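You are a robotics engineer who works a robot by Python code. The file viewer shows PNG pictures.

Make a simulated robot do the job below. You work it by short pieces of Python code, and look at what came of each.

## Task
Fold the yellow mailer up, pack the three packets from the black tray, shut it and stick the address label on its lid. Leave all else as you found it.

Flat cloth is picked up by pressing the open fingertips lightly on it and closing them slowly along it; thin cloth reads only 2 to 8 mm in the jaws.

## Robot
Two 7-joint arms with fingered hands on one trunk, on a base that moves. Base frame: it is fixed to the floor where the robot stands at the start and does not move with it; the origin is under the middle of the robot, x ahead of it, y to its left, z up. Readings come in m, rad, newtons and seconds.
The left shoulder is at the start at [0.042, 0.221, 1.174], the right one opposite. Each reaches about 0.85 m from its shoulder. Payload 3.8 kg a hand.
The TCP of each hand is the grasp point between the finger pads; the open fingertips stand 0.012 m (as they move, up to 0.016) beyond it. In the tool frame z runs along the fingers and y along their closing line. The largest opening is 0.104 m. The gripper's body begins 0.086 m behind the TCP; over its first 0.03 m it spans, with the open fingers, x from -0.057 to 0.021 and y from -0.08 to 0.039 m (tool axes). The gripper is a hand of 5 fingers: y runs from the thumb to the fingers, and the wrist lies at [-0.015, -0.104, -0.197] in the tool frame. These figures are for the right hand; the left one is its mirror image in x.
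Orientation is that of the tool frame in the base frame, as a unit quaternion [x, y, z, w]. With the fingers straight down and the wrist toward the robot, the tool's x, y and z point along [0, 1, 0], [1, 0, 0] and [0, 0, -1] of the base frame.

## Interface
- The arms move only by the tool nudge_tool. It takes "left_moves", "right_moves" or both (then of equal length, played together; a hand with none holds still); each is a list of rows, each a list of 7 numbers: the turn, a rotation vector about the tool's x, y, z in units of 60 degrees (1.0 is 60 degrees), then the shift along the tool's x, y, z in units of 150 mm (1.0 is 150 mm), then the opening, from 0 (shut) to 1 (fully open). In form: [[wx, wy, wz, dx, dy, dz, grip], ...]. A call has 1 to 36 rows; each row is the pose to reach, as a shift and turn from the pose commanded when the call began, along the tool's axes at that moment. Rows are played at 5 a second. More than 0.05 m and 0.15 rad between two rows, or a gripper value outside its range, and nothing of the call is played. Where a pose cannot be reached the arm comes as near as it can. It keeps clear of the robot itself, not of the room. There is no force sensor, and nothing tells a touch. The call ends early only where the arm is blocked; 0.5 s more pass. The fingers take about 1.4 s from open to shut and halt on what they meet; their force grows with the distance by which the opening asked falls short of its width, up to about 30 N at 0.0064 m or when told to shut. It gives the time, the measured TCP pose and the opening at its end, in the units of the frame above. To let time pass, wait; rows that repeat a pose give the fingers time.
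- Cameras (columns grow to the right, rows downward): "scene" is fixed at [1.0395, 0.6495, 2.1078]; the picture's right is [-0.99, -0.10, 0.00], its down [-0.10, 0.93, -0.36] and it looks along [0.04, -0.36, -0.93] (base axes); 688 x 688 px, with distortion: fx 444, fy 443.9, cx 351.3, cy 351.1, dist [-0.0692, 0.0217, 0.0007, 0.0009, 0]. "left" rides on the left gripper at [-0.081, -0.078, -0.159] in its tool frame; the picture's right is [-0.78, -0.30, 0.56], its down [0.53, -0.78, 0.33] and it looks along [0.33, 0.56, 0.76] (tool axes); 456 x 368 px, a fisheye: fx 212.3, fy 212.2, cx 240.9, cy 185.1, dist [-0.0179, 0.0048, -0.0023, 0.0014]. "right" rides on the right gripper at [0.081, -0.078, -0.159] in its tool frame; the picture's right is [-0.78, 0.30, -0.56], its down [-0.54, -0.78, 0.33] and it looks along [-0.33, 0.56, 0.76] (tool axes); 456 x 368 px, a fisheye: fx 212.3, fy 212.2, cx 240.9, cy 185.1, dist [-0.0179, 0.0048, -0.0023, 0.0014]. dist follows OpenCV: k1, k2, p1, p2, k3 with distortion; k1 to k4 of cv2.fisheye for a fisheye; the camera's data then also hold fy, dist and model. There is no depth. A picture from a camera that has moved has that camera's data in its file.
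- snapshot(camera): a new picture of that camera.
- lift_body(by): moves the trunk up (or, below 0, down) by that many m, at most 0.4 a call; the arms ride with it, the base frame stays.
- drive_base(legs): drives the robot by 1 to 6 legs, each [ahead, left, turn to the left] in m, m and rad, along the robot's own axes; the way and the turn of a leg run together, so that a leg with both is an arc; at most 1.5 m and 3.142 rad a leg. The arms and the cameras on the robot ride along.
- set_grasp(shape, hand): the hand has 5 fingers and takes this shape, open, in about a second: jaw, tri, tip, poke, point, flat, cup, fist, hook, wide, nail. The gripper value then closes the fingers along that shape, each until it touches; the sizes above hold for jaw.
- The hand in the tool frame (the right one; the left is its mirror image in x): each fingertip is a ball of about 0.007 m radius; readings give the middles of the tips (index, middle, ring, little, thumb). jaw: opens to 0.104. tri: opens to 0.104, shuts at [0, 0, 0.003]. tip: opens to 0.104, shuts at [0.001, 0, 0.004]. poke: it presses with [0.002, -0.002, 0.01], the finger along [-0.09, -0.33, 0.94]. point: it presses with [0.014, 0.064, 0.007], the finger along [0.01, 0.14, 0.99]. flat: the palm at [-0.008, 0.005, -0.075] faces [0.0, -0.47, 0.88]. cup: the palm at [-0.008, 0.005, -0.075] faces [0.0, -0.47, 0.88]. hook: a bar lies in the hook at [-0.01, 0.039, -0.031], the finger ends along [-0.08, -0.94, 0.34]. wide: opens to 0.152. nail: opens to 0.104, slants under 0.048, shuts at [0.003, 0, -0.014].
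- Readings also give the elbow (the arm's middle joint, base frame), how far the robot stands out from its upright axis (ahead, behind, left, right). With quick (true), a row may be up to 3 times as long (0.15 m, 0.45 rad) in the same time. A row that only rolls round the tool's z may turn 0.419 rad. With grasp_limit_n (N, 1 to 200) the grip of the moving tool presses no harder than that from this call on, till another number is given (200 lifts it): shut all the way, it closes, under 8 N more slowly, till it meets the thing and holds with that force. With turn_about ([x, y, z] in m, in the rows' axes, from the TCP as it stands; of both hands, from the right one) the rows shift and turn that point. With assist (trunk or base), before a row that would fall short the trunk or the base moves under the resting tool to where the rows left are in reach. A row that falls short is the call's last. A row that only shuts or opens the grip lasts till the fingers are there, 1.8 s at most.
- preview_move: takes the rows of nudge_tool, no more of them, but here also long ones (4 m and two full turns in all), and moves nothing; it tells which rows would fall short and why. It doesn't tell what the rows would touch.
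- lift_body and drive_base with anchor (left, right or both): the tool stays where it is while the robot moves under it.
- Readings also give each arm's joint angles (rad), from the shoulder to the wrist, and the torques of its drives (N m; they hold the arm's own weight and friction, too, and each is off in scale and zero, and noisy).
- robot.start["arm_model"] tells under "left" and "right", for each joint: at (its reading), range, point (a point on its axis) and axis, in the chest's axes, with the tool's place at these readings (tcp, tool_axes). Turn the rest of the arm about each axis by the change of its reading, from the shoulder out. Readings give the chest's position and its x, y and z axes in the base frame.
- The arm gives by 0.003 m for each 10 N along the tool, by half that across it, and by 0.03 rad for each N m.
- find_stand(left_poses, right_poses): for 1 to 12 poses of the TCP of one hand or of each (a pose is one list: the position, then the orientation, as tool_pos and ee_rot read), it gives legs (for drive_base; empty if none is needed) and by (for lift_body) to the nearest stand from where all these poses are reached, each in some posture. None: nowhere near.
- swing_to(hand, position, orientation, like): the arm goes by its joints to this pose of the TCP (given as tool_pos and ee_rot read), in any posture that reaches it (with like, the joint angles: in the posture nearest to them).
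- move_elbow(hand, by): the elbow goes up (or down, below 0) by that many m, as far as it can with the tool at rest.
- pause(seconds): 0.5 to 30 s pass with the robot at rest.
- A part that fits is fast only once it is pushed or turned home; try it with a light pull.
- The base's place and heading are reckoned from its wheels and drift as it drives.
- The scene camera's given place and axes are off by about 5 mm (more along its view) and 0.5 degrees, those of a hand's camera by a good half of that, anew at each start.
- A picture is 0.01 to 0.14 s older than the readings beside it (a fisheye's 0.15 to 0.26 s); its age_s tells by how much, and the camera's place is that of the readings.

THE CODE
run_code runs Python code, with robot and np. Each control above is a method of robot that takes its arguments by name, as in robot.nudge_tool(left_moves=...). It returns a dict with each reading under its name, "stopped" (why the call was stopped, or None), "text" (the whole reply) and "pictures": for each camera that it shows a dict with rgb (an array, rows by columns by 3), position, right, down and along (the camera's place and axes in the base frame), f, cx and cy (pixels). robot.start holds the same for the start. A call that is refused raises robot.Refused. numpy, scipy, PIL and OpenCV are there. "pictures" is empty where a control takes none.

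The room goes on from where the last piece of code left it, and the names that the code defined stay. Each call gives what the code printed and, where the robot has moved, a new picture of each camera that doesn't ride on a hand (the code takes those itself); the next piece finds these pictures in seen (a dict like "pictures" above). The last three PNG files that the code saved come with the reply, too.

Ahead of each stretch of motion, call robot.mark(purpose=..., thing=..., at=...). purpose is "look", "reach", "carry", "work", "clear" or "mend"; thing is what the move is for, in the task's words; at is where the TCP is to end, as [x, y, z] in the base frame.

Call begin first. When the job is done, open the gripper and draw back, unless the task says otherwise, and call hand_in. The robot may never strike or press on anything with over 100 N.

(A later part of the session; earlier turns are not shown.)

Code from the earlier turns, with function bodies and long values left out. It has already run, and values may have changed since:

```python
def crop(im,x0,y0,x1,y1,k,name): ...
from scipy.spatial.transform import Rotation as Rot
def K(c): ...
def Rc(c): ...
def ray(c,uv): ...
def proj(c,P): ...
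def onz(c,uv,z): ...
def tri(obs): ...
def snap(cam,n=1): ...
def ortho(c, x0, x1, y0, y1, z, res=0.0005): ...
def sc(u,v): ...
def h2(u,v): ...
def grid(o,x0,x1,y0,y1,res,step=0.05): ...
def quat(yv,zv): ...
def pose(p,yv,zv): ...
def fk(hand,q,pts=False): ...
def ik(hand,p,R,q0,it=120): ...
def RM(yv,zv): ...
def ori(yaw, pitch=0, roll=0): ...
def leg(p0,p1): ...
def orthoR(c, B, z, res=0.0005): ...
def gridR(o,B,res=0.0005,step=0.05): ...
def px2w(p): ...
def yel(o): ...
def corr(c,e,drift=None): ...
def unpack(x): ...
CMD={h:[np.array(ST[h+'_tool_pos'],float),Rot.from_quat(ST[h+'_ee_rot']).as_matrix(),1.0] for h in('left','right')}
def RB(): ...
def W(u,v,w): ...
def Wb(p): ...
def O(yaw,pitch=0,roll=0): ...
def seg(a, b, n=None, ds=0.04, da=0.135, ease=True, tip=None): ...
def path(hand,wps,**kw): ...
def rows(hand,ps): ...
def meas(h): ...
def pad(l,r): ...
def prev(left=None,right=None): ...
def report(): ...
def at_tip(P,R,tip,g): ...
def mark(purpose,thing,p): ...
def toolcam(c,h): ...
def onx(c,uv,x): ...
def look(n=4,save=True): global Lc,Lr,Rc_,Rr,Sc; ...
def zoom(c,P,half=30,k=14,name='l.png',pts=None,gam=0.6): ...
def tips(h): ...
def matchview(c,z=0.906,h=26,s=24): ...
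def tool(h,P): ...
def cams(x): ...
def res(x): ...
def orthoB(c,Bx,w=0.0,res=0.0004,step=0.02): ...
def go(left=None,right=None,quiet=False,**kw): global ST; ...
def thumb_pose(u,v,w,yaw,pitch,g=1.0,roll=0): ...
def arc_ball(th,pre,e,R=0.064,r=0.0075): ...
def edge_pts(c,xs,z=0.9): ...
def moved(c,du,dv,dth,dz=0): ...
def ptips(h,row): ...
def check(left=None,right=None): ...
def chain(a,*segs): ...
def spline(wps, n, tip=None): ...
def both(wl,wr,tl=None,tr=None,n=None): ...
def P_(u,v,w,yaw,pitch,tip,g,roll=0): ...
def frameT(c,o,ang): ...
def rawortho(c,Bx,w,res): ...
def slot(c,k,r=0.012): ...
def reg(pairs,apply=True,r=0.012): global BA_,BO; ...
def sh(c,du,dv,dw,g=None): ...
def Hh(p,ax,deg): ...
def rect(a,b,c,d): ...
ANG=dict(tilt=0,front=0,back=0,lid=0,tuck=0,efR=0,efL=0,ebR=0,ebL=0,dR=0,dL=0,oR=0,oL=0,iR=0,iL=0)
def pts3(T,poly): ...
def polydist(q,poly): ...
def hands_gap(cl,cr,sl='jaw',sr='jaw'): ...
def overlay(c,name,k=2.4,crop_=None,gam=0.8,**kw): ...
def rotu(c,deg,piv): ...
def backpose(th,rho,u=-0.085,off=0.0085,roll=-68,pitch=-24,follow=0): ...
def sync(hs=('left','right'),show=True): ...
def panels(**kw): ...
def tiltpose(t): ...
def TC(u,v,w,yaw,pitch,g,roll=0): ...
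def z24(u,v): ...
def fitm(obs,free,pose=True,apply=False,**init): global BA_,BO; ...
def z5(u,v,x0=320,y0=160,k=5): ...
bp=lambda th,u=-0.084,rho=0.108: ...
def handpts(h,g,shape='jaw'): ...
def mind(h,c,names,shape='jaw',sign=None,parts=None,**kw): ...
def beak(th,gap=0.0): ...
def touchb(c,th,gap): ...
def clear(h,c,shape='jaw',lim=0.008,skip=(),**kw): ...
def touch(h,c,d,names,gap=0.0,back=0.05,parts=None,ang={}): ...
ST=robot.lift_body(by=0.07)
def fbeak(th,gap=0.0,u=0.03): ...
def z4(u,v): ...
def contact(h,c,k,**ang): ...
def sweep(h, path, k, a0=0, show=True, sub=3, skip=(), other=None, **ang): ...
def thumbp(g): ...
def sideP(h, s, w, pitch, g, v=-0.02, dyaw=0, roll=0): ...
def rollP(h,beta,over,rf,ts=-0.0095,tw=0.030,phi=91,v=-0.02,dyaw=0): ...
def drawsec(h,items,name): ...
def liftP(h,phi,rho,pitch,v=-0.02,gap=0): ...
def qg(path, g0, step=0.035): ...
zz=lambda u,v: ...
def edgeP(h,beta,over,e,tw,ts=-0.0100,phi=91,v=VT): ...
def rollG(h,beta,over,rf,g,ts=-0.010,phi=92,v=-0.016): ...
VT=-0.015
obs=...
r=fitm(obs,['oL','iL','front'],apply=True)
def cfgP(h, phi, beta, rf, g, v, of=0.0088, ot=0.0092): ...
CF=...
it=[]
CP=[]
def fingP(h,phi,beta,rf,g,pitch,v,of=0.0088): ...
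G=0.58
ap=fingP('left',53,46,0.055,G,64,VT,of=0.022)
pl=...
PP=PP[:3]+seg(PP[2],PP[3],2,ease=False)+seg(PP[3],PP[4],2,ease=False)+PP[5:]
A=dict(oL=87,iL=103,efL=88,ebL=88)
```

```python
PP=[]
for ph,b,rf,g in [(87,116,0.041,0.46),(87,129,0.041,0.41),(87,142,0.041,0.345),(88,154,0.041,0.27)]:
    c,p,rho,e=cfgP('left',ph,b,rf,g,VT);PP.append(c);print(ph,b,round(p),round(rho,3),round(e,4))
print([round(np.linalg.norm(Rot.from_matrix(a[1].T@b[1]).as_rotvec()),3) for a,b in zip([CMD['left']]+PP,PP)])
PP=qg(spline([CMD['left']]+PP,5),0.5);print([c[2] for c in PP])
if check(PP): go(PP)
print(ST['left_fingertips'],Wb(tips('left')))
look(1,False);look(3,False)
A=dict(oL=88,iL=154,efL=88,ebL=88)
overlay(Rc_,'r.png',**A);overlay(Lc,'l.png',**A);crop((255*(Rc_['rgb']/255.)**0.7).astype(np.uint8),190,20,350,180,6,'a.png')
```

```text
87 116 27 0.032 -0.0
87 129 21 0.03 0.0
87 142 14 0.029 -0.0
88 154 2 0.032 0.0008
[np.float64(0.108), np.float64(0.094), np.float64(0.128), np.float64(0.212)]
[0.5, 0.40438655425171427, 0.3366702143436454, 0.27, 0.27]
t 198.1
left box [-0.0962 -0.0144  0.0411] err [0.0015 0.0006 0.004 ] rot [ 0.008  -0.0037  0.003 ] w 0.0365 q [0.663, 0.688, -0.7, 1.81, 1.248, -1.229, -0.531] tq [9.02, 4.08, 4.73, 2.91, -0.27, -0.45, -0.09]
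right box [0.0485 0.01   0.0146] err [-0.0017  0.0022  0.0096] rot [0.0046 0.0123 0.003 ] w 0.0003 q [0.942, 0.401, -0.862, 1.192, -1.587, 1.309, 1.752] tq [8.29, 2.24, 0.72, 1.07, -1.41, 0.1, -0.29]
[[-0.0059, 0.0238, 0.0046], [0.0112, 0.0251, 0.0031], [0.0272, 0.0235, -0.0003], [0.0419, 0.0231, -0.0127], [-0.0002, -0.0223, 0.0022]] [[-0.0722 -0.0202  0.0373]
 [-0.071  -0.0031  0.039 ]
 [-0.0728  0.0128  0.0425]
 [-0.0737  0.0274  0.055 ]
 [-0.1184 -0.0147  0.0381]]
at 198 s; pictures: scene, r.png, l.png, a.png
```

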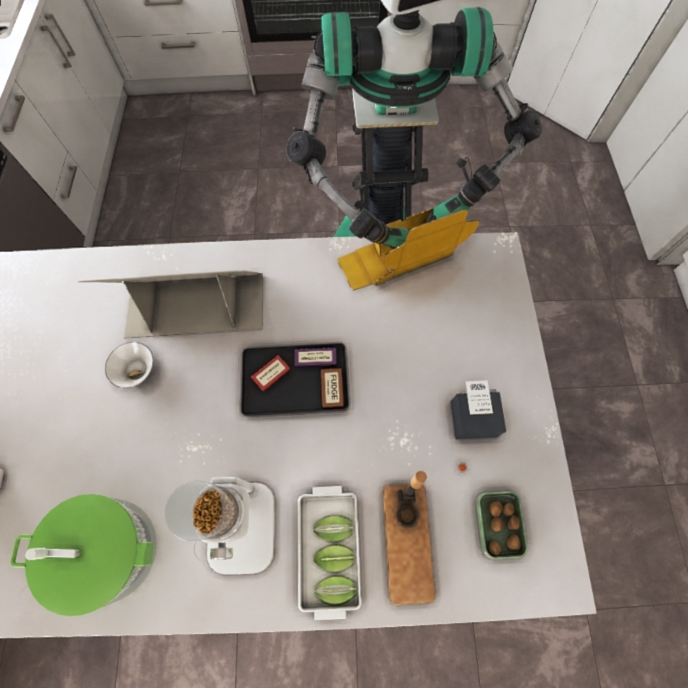

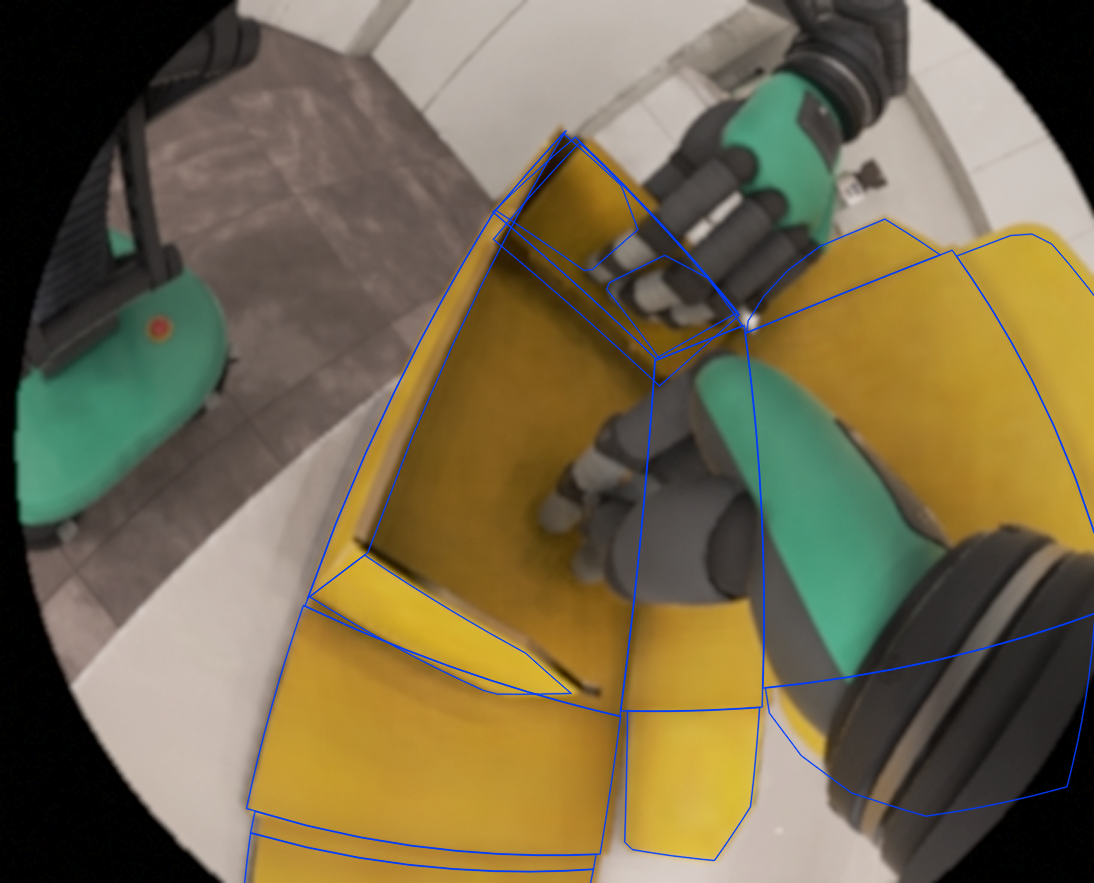

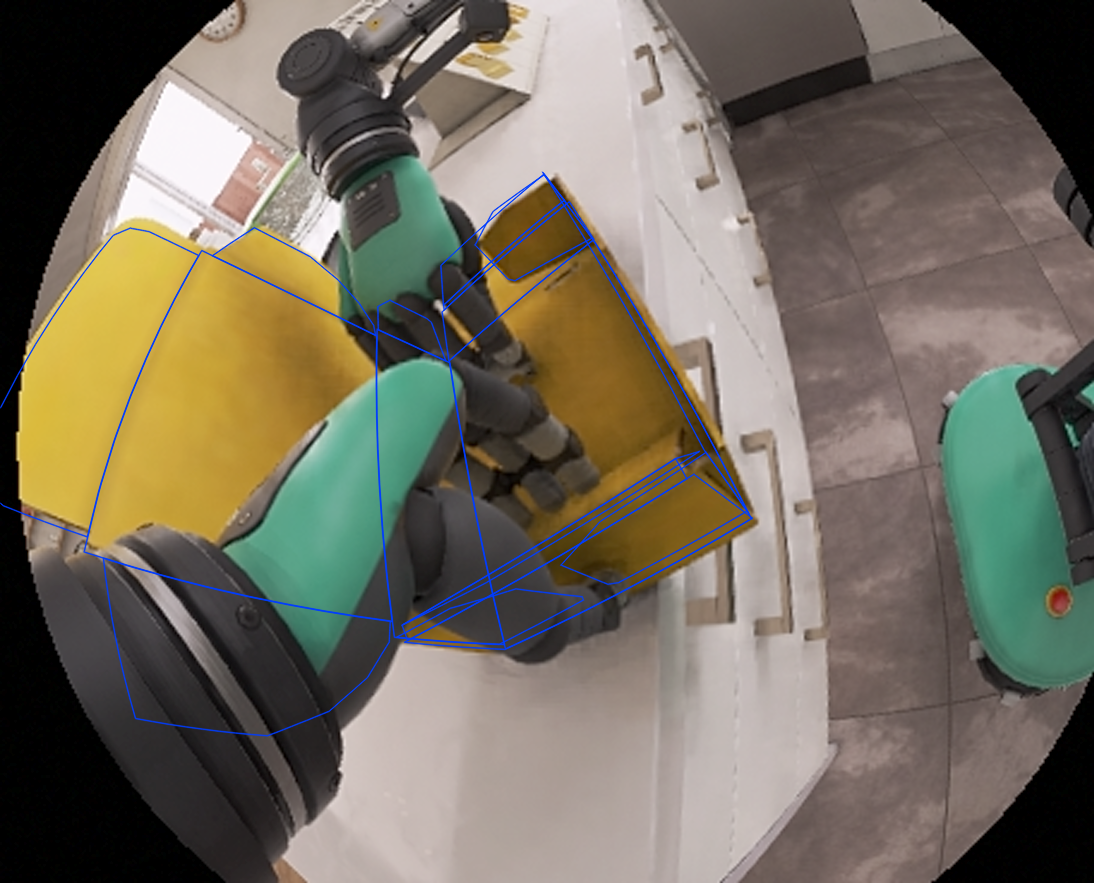

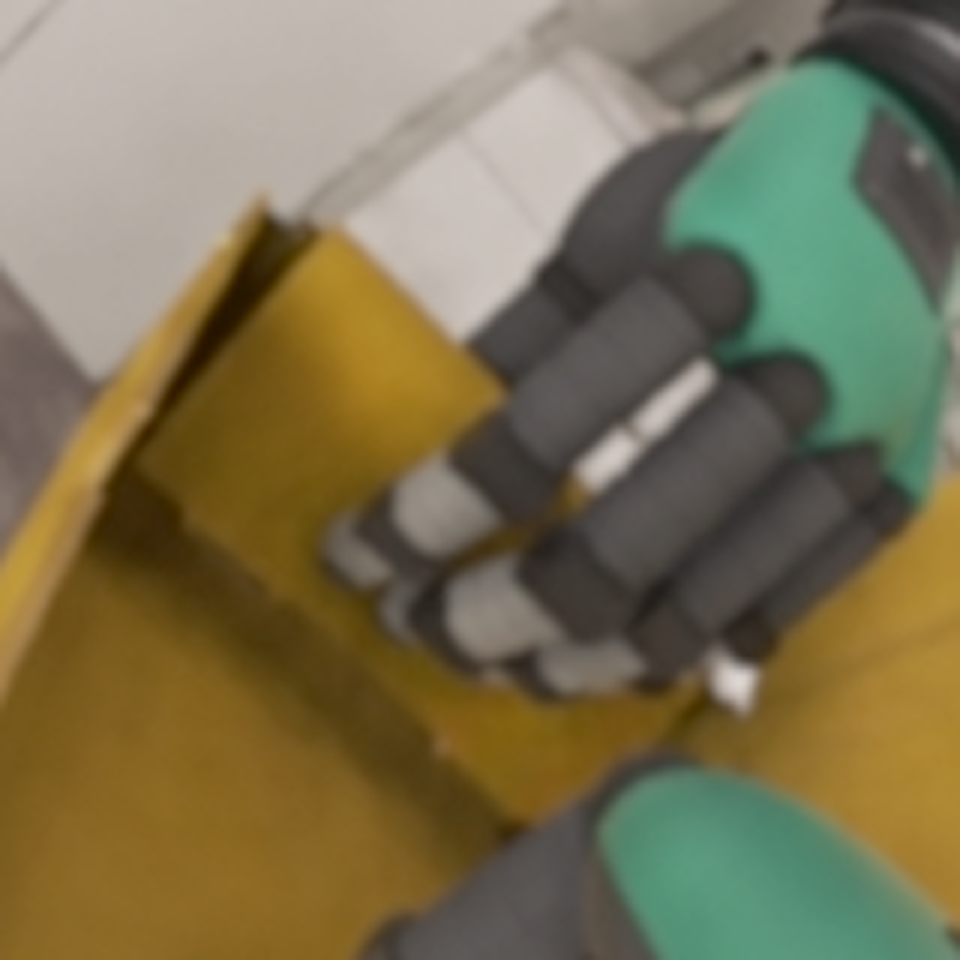

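```python
PP=[TC(-0.100,VT,0.035,0,1,0.20),TC(-0.1025,VT,0.032,0,0,0.13),TC(-0.104,VT,0.030,0,0,0.06),TC(-0.105,VT,0.029,0,0,0.06),TC(-0.105,VT,0.029,0,0,0.0)]
if check(PP): go(PP,grasp_limit_n=20)
print(ST['text'][-300:]);print(ST['left_fingertips'],Wb(tips('left')))
look(1,False);look(3,False)
A=dict(oL=90,iL=180,efL=90,ebL=90)
overlay(Rc_,'r.png',**A);crop((255*(Lc['rgb']/255.)**0.7).astype(np.uint8),180,140,340,300,6,'l.png');crop((255*(Rc_['rgb']/255.)**0.7).astype(np.uint8),190,20,350,180,6,'a.png')
```

```text
t 199.6
left box [-0.1006 -0.0147  0.0377] err [0.0044 0.0003 0.0087] rot [ 0.0153 -0.0258  0.0011] w 0.0354 q [0.663, 0.695, -0.702, 1.812, 1.246, -1.232, -0.539] tq [4.0, 8.46, 1.09, -0.37, -1.51, -2.57, -0.16]
right box [0.0489 0.0098 0.0146] err [-0.0013  0.002   0.0096] rot [0.0073 0.0115 0.0029] w 0.0003 q [0.941, 0.4, -0.862, 1.19, -1.587, 1.307, 1.751] tq [8.62, 2.36, 0.54, 0.76, -1.41, 0.5, -0.22]
the tool's z of: [2.618, -1.92]
trunk travel left (down, up): [-0.321, 0.135]
robot x, y, heading: [1.0136, -0.6955, 1.738]
stands out: [0.595, 0.37, 0.472, 0.395]
chest position: [1.0191, -0.7151, 1.2513]
chest axes: [[-0.1642, 0.9853, -0.0469], [-0.9864, -0.1644, 0.001], [-0.0067, 0.0465, 0.9989]]
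[[-0.0057, 0.0263, 0.0047], [0.0108, 0.0266, 0.0027], [0.0275, 0.0236, 0.0], [0.0419, 0.0231, -0.0127], [-0.0014, -0.0206, 0.0015]] [[-0.0742 -0.0203  0.0336]
 [-0.074  -0.0038  0.0359]
 [-0.0771  0.0128  0.0387]
 [-0.0779  0.027   0.0516]
 [-0.1212 -0.0161  0.0356]]
at 200 s; pictures: scene, r.png, l.png, a.png
```

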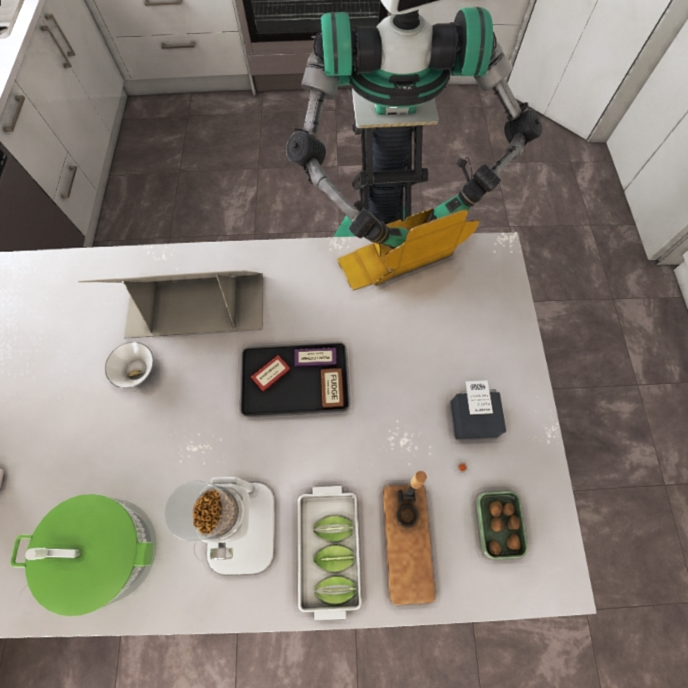

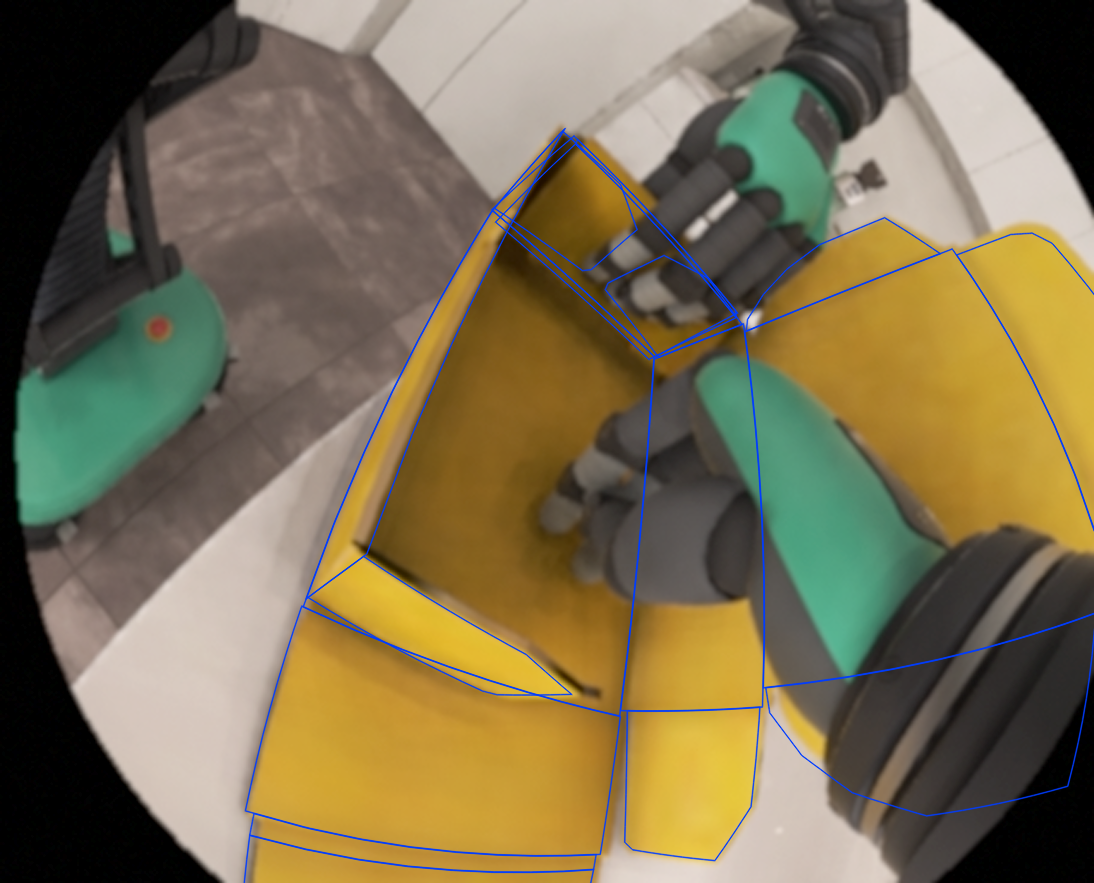

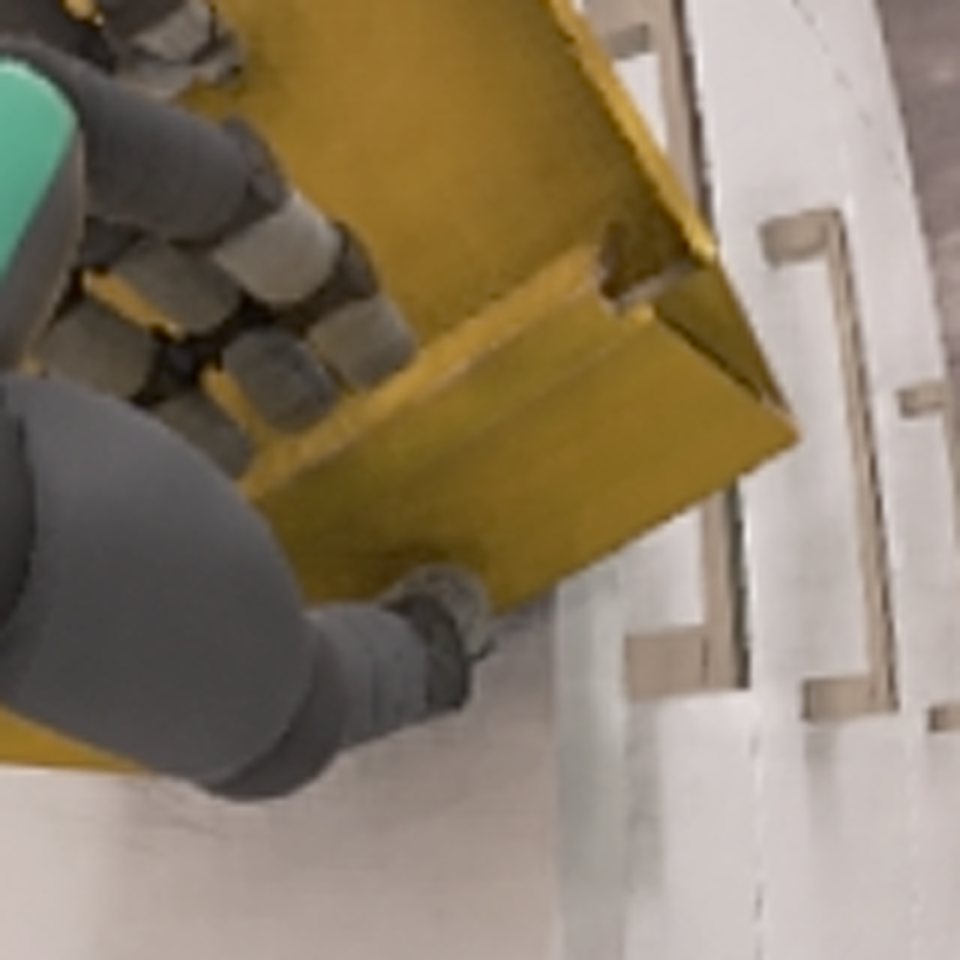

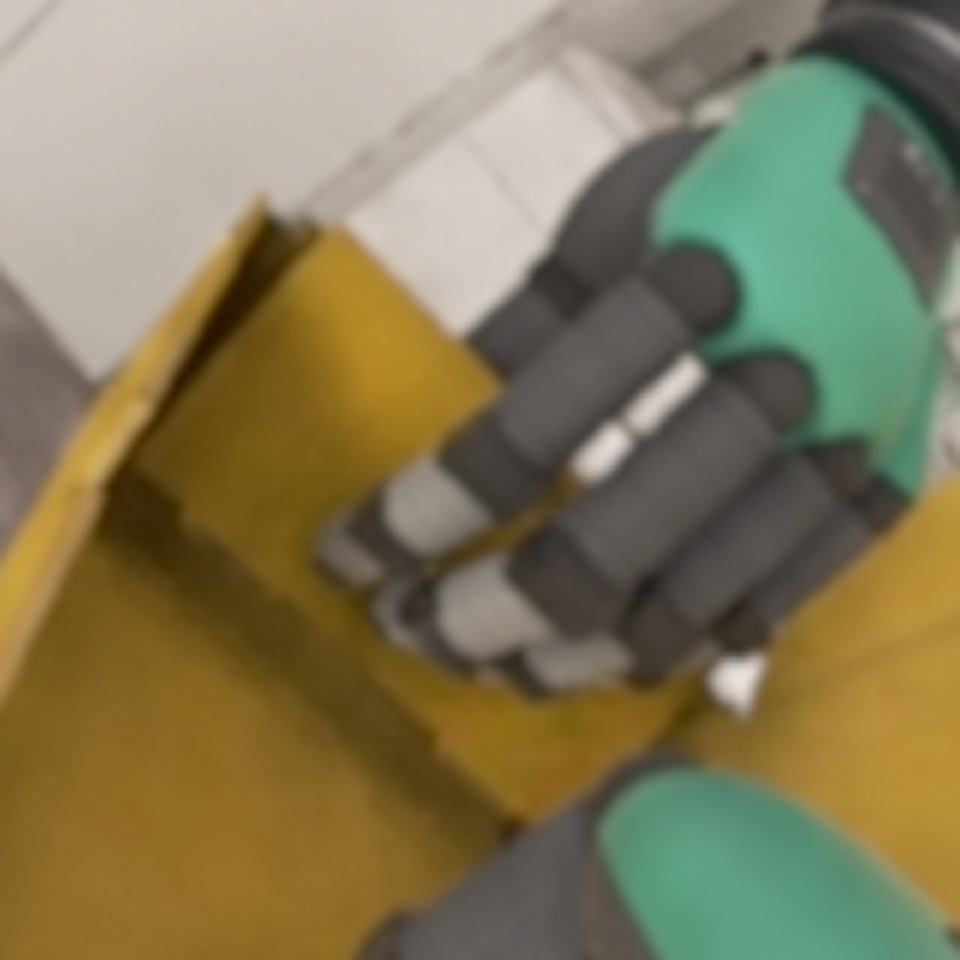

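```python
look(6,False)
zl=zoom(Lc,(290,190),24,22,'l.png');zr=zoom(Rc_,(238,72),30,18,'r.png');zr2=zoom(Rc_,(295,135),30,18,'a.png')
f6l=lambda u,v:np.array([180+(u+.5)/6-.5,140+(v+.5)/6-.5]);f6r=lambda u,v:np.array([190+(u+.5)/6-.5,20+(v+.5)/6-.5])
for a,b in[((598,287),(335,228)),((602,245),(137,460)),((718,255),(262,197))]:
    P,e=tri([(Lc,f6l(*a)),(Rc_,f6r(*b))]);print(Wb(P),np.round(e,1))
```

```text
l.png origin 266 166 k 22
r.png origin 208 42 k 18
a.png origin 265 105 k 18
[-0.1051 -0.0652  0.0689] [2.4 1.5]
[-0.0706 -0.0596  0.0212] [0.7 0.6]
[-0.1071 -0.0788  0.0627] [2.1 1.3]
at 200 s; pictures: l.png, r.png, a.png
```

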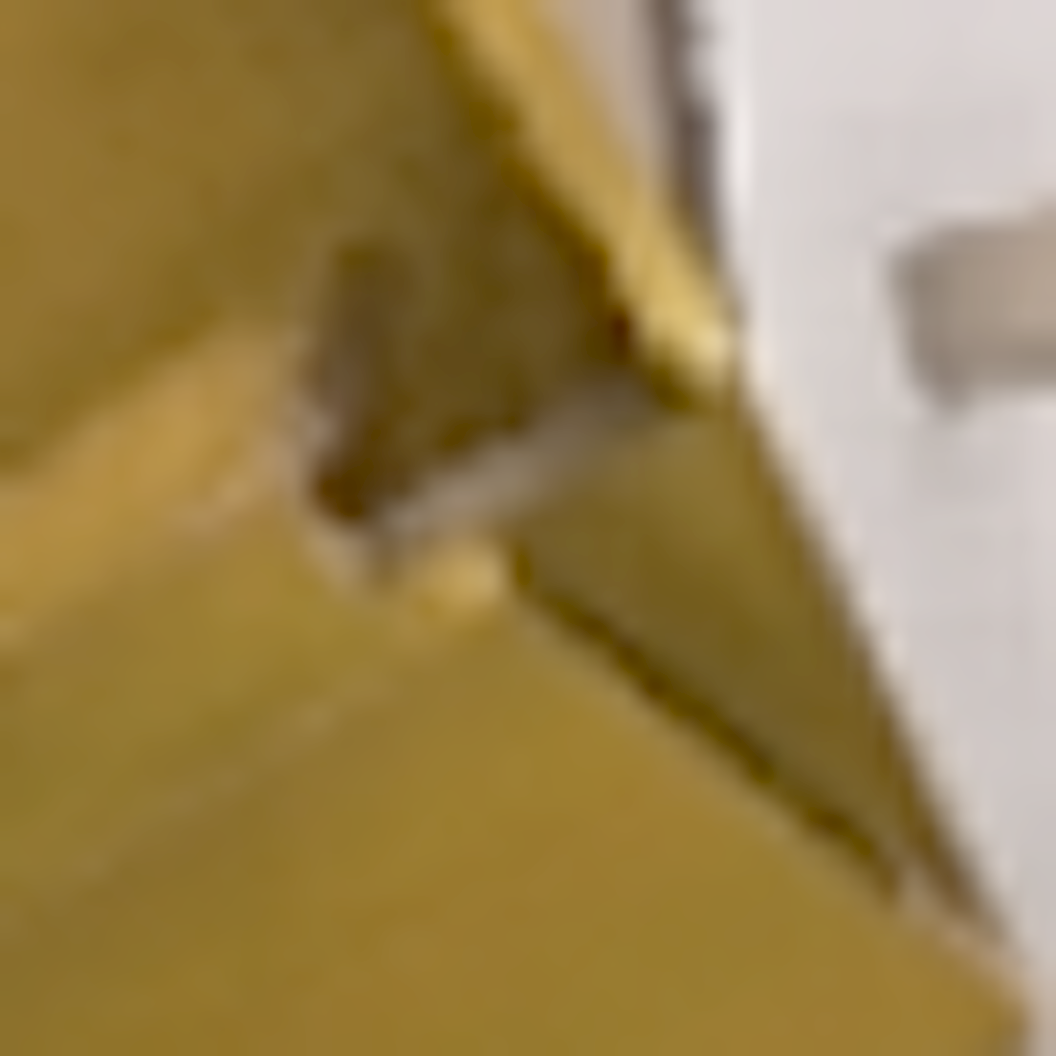

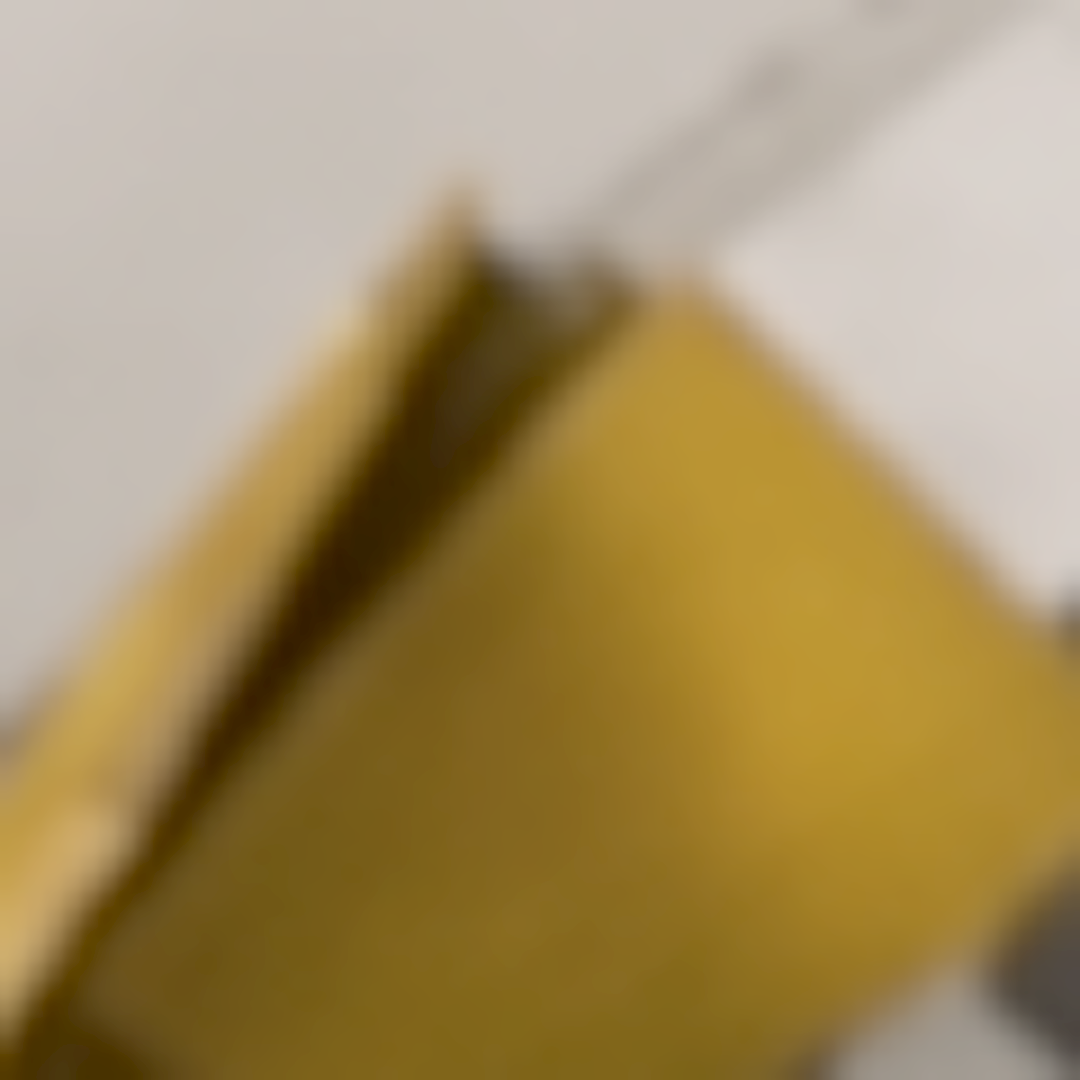

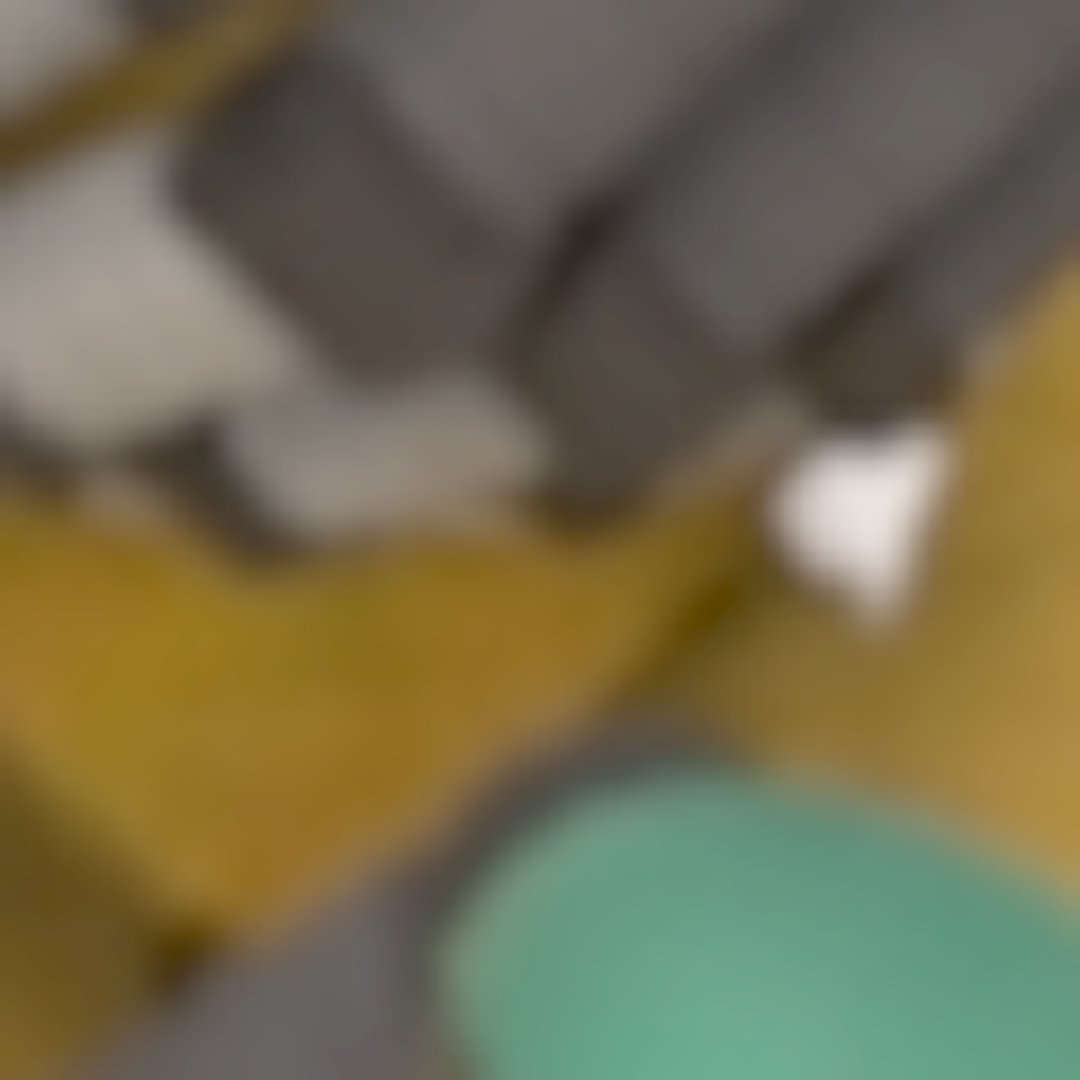

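```python
def twoP(h,f,t,v):
    # pose from the middles of finger tips f and thumb tip t, each (s,w)
    d=np.array(f)-t;g=max((np.linalg.norm(d)-0.0145)/0.104,0.04);return sideP(h,t[0],t[1],np.degrees(np.arctan2(d[1],d[0])),g,v)
VT=-0.006
PP=[twoP('left',(0.035,0.040),(-0.0105,0.039),-0.014),twoP('left',(0.031,0.056),(-0.010,0.050),-0.012),twoP('left',(0.022,0.071),(-0.0095,0.061),-0.009),twoP('left',(0.014,0.079),(-0.009,0.069),VT),twoP('left',(0.0085,0.080),(-0.009,0.072),VT)]
PP+=[PP[-1]]*2
print([round(c[2],3) for c in PP],[round(np.linalg.norm(Rot.from_matrix(a[1].T@b[1]).as_rotvec()),3) for a,b in zip([CMD['left']]+PP,PP)])
mark('work','yellow mailer (press left top strip down)',PP[-1][0])
if check(PP): go(PP,grasp_limit_n=200)
print(ST['left_fingertips'],Wb(tips('left')))
look(1,False);look(3,False)
g7=lambda c:(255*(c['rgb']/255.)**0.7).astype(np.uint8)
crop(g7(Lc),180,140,340,300,6,'l.png');crop(g7(Rc_),190,20,350,180,6,'a.png')
```

```text
[np.float64(0.298), np.float64(0.259), np.float64(0.178), np.float64(0.102), np.float64(0.046), np.float64(0.046), np.float64(0.046)] [np.float64(0.022), np.float64(0.123), np.float64(0.162), np.float64(0.103), np.float64(0.019), np.float64(0.0), np.float64(0.0)]
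Traceback (most recent call last):
  File "code119", line 9, in <module>
    if check(PP): go(PP,grasp_limit_n=200)
                  ~~^^^^^^^^^^^^^^^^^^^^^^
  File "code16", line 8, in go
    ST=robot.nudge_tool(**kw)
Refused: row 3 steps farther than a row can; nothing moved
at 200 s; pictures: scene
```

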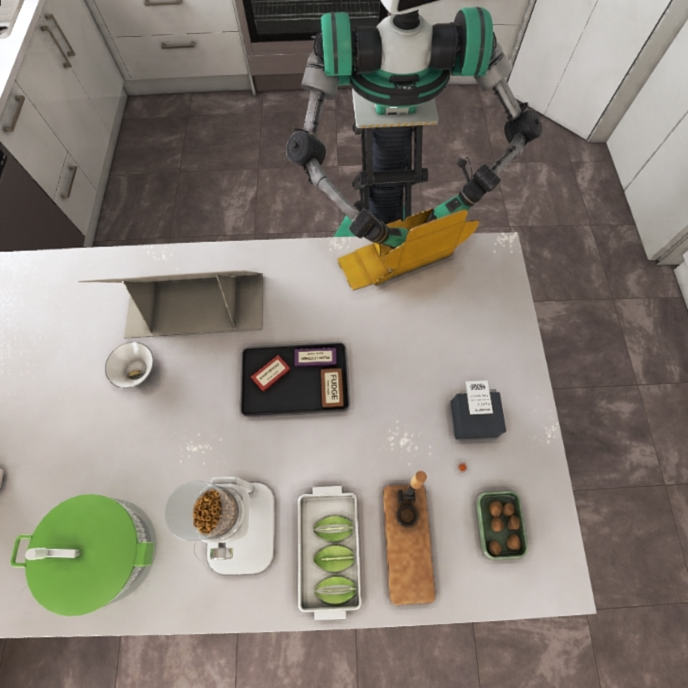

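```python
a=[PP[0][0],PP[0][1],0.345]
PP=[a,a,PP[1]]+seg(PP[1],PP[2],2,ease=False)+PP[3:]
print([round(c[2],3) for c in PP])
if check(PP): go(PP,grasp_limit_n=200)
print(ST['left_fingertips'],Wb(tips('left')))
look(1,False);look(3,False)
g7=lambda c:(255*(c['rgb']/255.)**0.7).astype(np.uint8)
crop(g7(Lc),180,140,340,300,6,'l.png');crop(g7(Rc_),190,20,350,180,6,'a.png')
```

```text
[0.345, 0.345, np.float64(0.259), np.float64(0.219), np.float64(0.178), np.float64(0.102), np.float64(0.046), np.float64(0.046), np.float64(0.046)]
t 202.6
left box [-0.1079 -0.0065  0.079 ] err [ 0.0014 -0.0005  0.0002] rot [ 0.0056 -0.001   0.0027] w 0.0231 q [0.422, 0.763, -0.435, 1.845, 1.607, -1.012, -0.85] tq [9.7, 3.96, 5.63, 5.07, 0.85, 0.61, -0.04]
right box [0.0483 0.0101 0.0145] err [-0.002   0.0024  0.0095] rot [0.0046 0.0123 0.003 ] w 0.0003 q [0.942, 0.403, -0.862, 1.192, -1.587, 1.311, 1.752] tq [8.76, 0.7, 0.31, 0.82, -1.33, -0.07, -0.24]
[[-0.0055, 0.0186, 0.0028], [0.0103, 0.0201, 0.0027], [0.0273, 0.0179, -0.0001], [0.0421, 0.0188, -0.0117], [0.0003, -0.0114, 0.0023]] [[-0.0898 -0.012   0.0842]
 [-0.0885  0.0038  0.085 ]
 [-0.0917  0.0208  0.0867]
 [-0.0958  0.0355  0.0977]
 [-0.1173 -0.0062  0.0722]]
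at 203 s; pictures: scene, l.png, a.png
```

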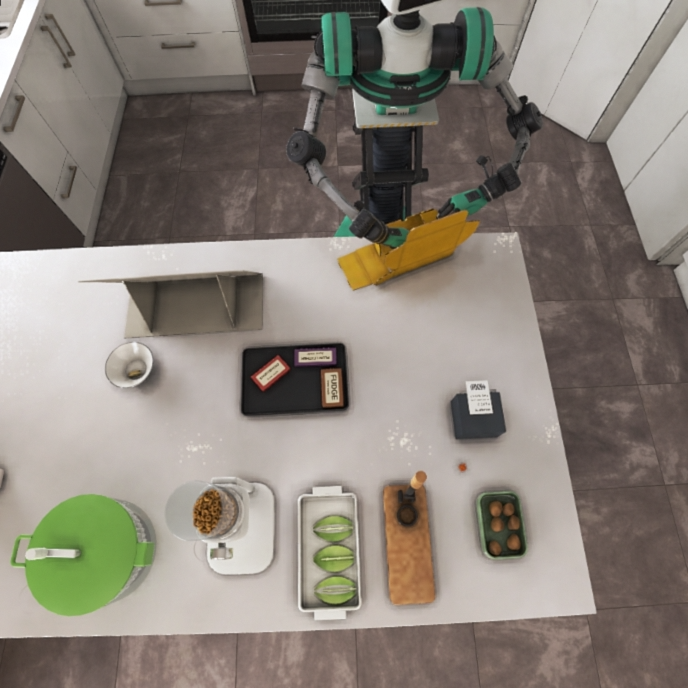

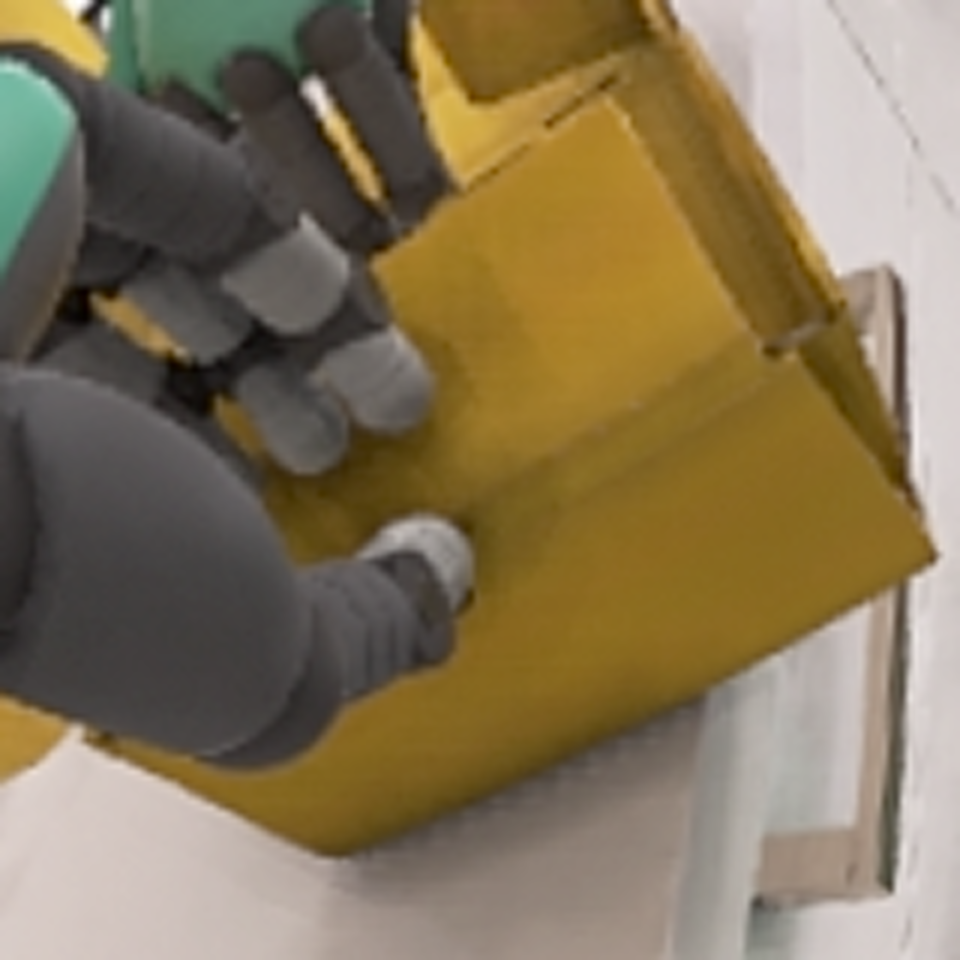

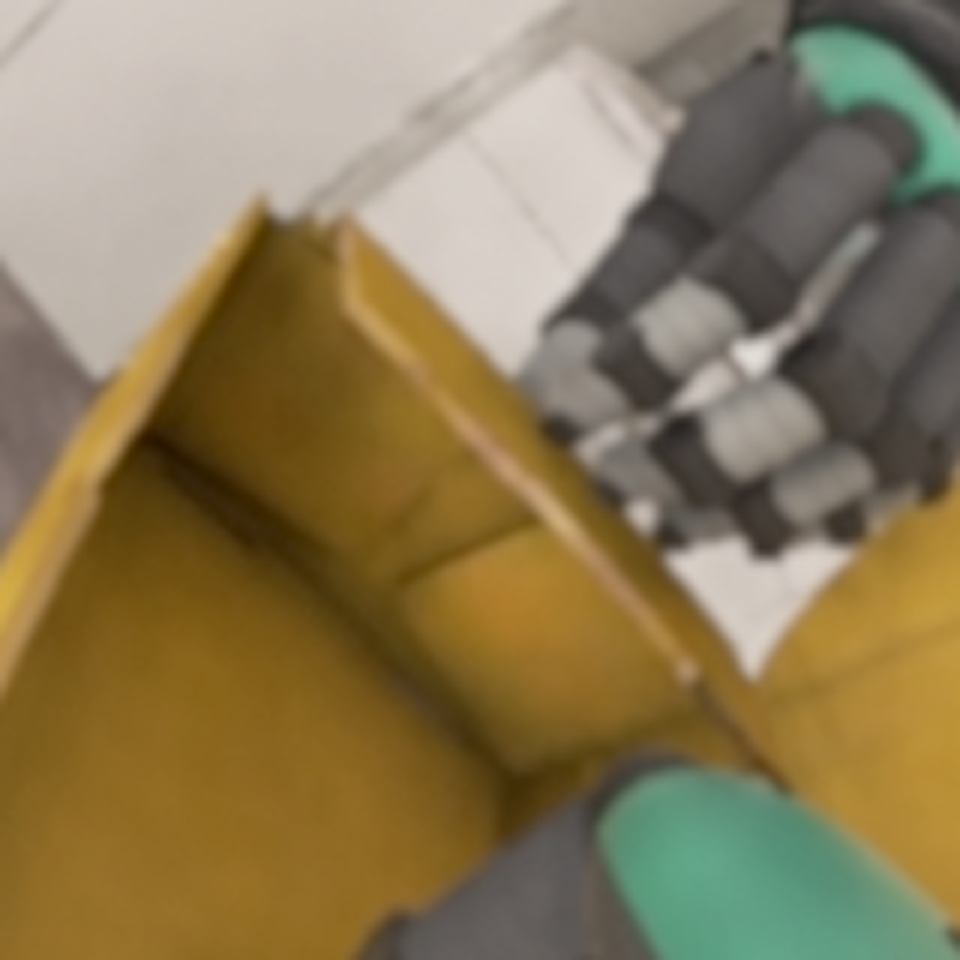

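```python
import time;time.sleep(1.0)
look(3,False)
crop(g7(Lc),180,140,340,300,6,'l.png');crop(g7(Rc_),190,20,350,180,6,'a.png')
```

```text
at 203 s; pictures: l.png, a.png
```

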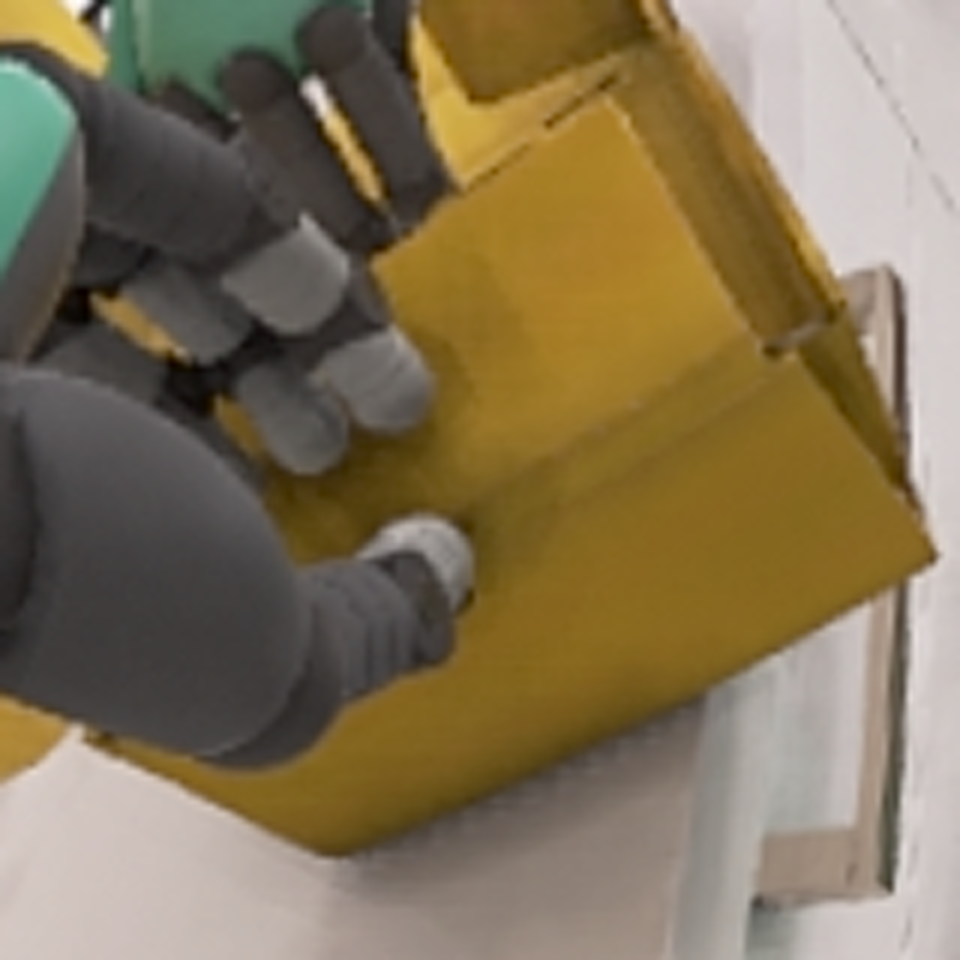

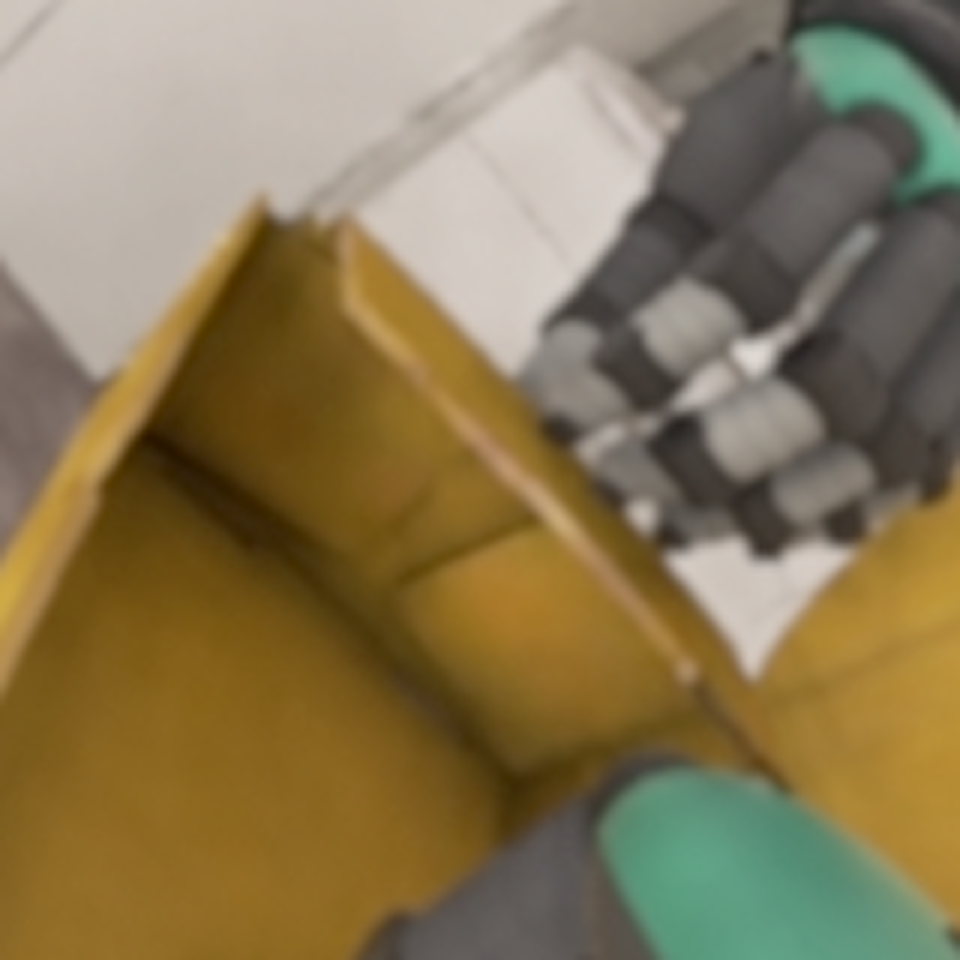

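```python
def fP(h,f,pitch,v,g,yf=0.019):
    # pose that puts the finger tips' middle (tool y = yf) at f=(s,w)
    sg=-1 if h=='left' else 1
    return at_tip(W(sg*(0.108-f[0]),v,f[1]),O(0 if h=='left' else 180,pitch),(0,yf,0.003),g)
g0=CMD['left'][2]
PP=[fP('left',f,p,VT,g0) for f,p in[((0.016,0.0835),32),((0.013,0.083),39),((0.010,0.082),46),((0.0075,0.080),52),((0.0075,0.072),52),((0.0075,0.065),51),((0.0075,0.060),50)]]
if check(PP): go(PP)
print(ST['left_fingertips'],Wb(tips('left')))
look(1,False);look(3,False)
crop(g7(Lc),180,140,340,300,6,'l.png');crop(g7(Rc_),190,20,350,180,6,'a.png');overlay(Rc_,'r.png',oL=90,iL=90,front=88,back=88)
```

```text
t 204.5
left box [-0.1149 -0.0055  0.0575] err [0.0001 0.0005 0.0101] rot [ 0.008  -0.0188  0.0025] w 0.0217 q [0.162, 0.557, -0.195, 1.637, 2.058, -1.035, -1.48] tq [3.26, 7.1, 0.39, 0.41, -2.1, -0.02, -0.13]
right box [0.0488 0.0097 0.0144] err [-0.0014  0.0019  0.0094] rot [0.009  0.0124 0.0029] w 0.0003 q [0.942, 0.401, -0.862, 1.19, -1.588, 1.306, 1.751] tq [8.61, 1.93, 0.77, 1.29, -1.22, 0.55, -0.12]
[[-0.0054, 0.0208, 0.0045], [0.0099, 0.0213, 0.004], [0.0283, 0.0215, 0.0009], [0.042, 0.0175, -0.0122], [-0.0004, -0.0078, 0.001]] [[-0.0983 -0.011   0.0708]
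 [-0.0984  0.0043  0.0716]
 [-0.1007  0.0227  0.0739]
 [-0.1135  0.0363  0.0791]
 [-0.119  -0.0059  0.0508]]
at 205 s; pictures: scene, l.png, a.png, r.png
```

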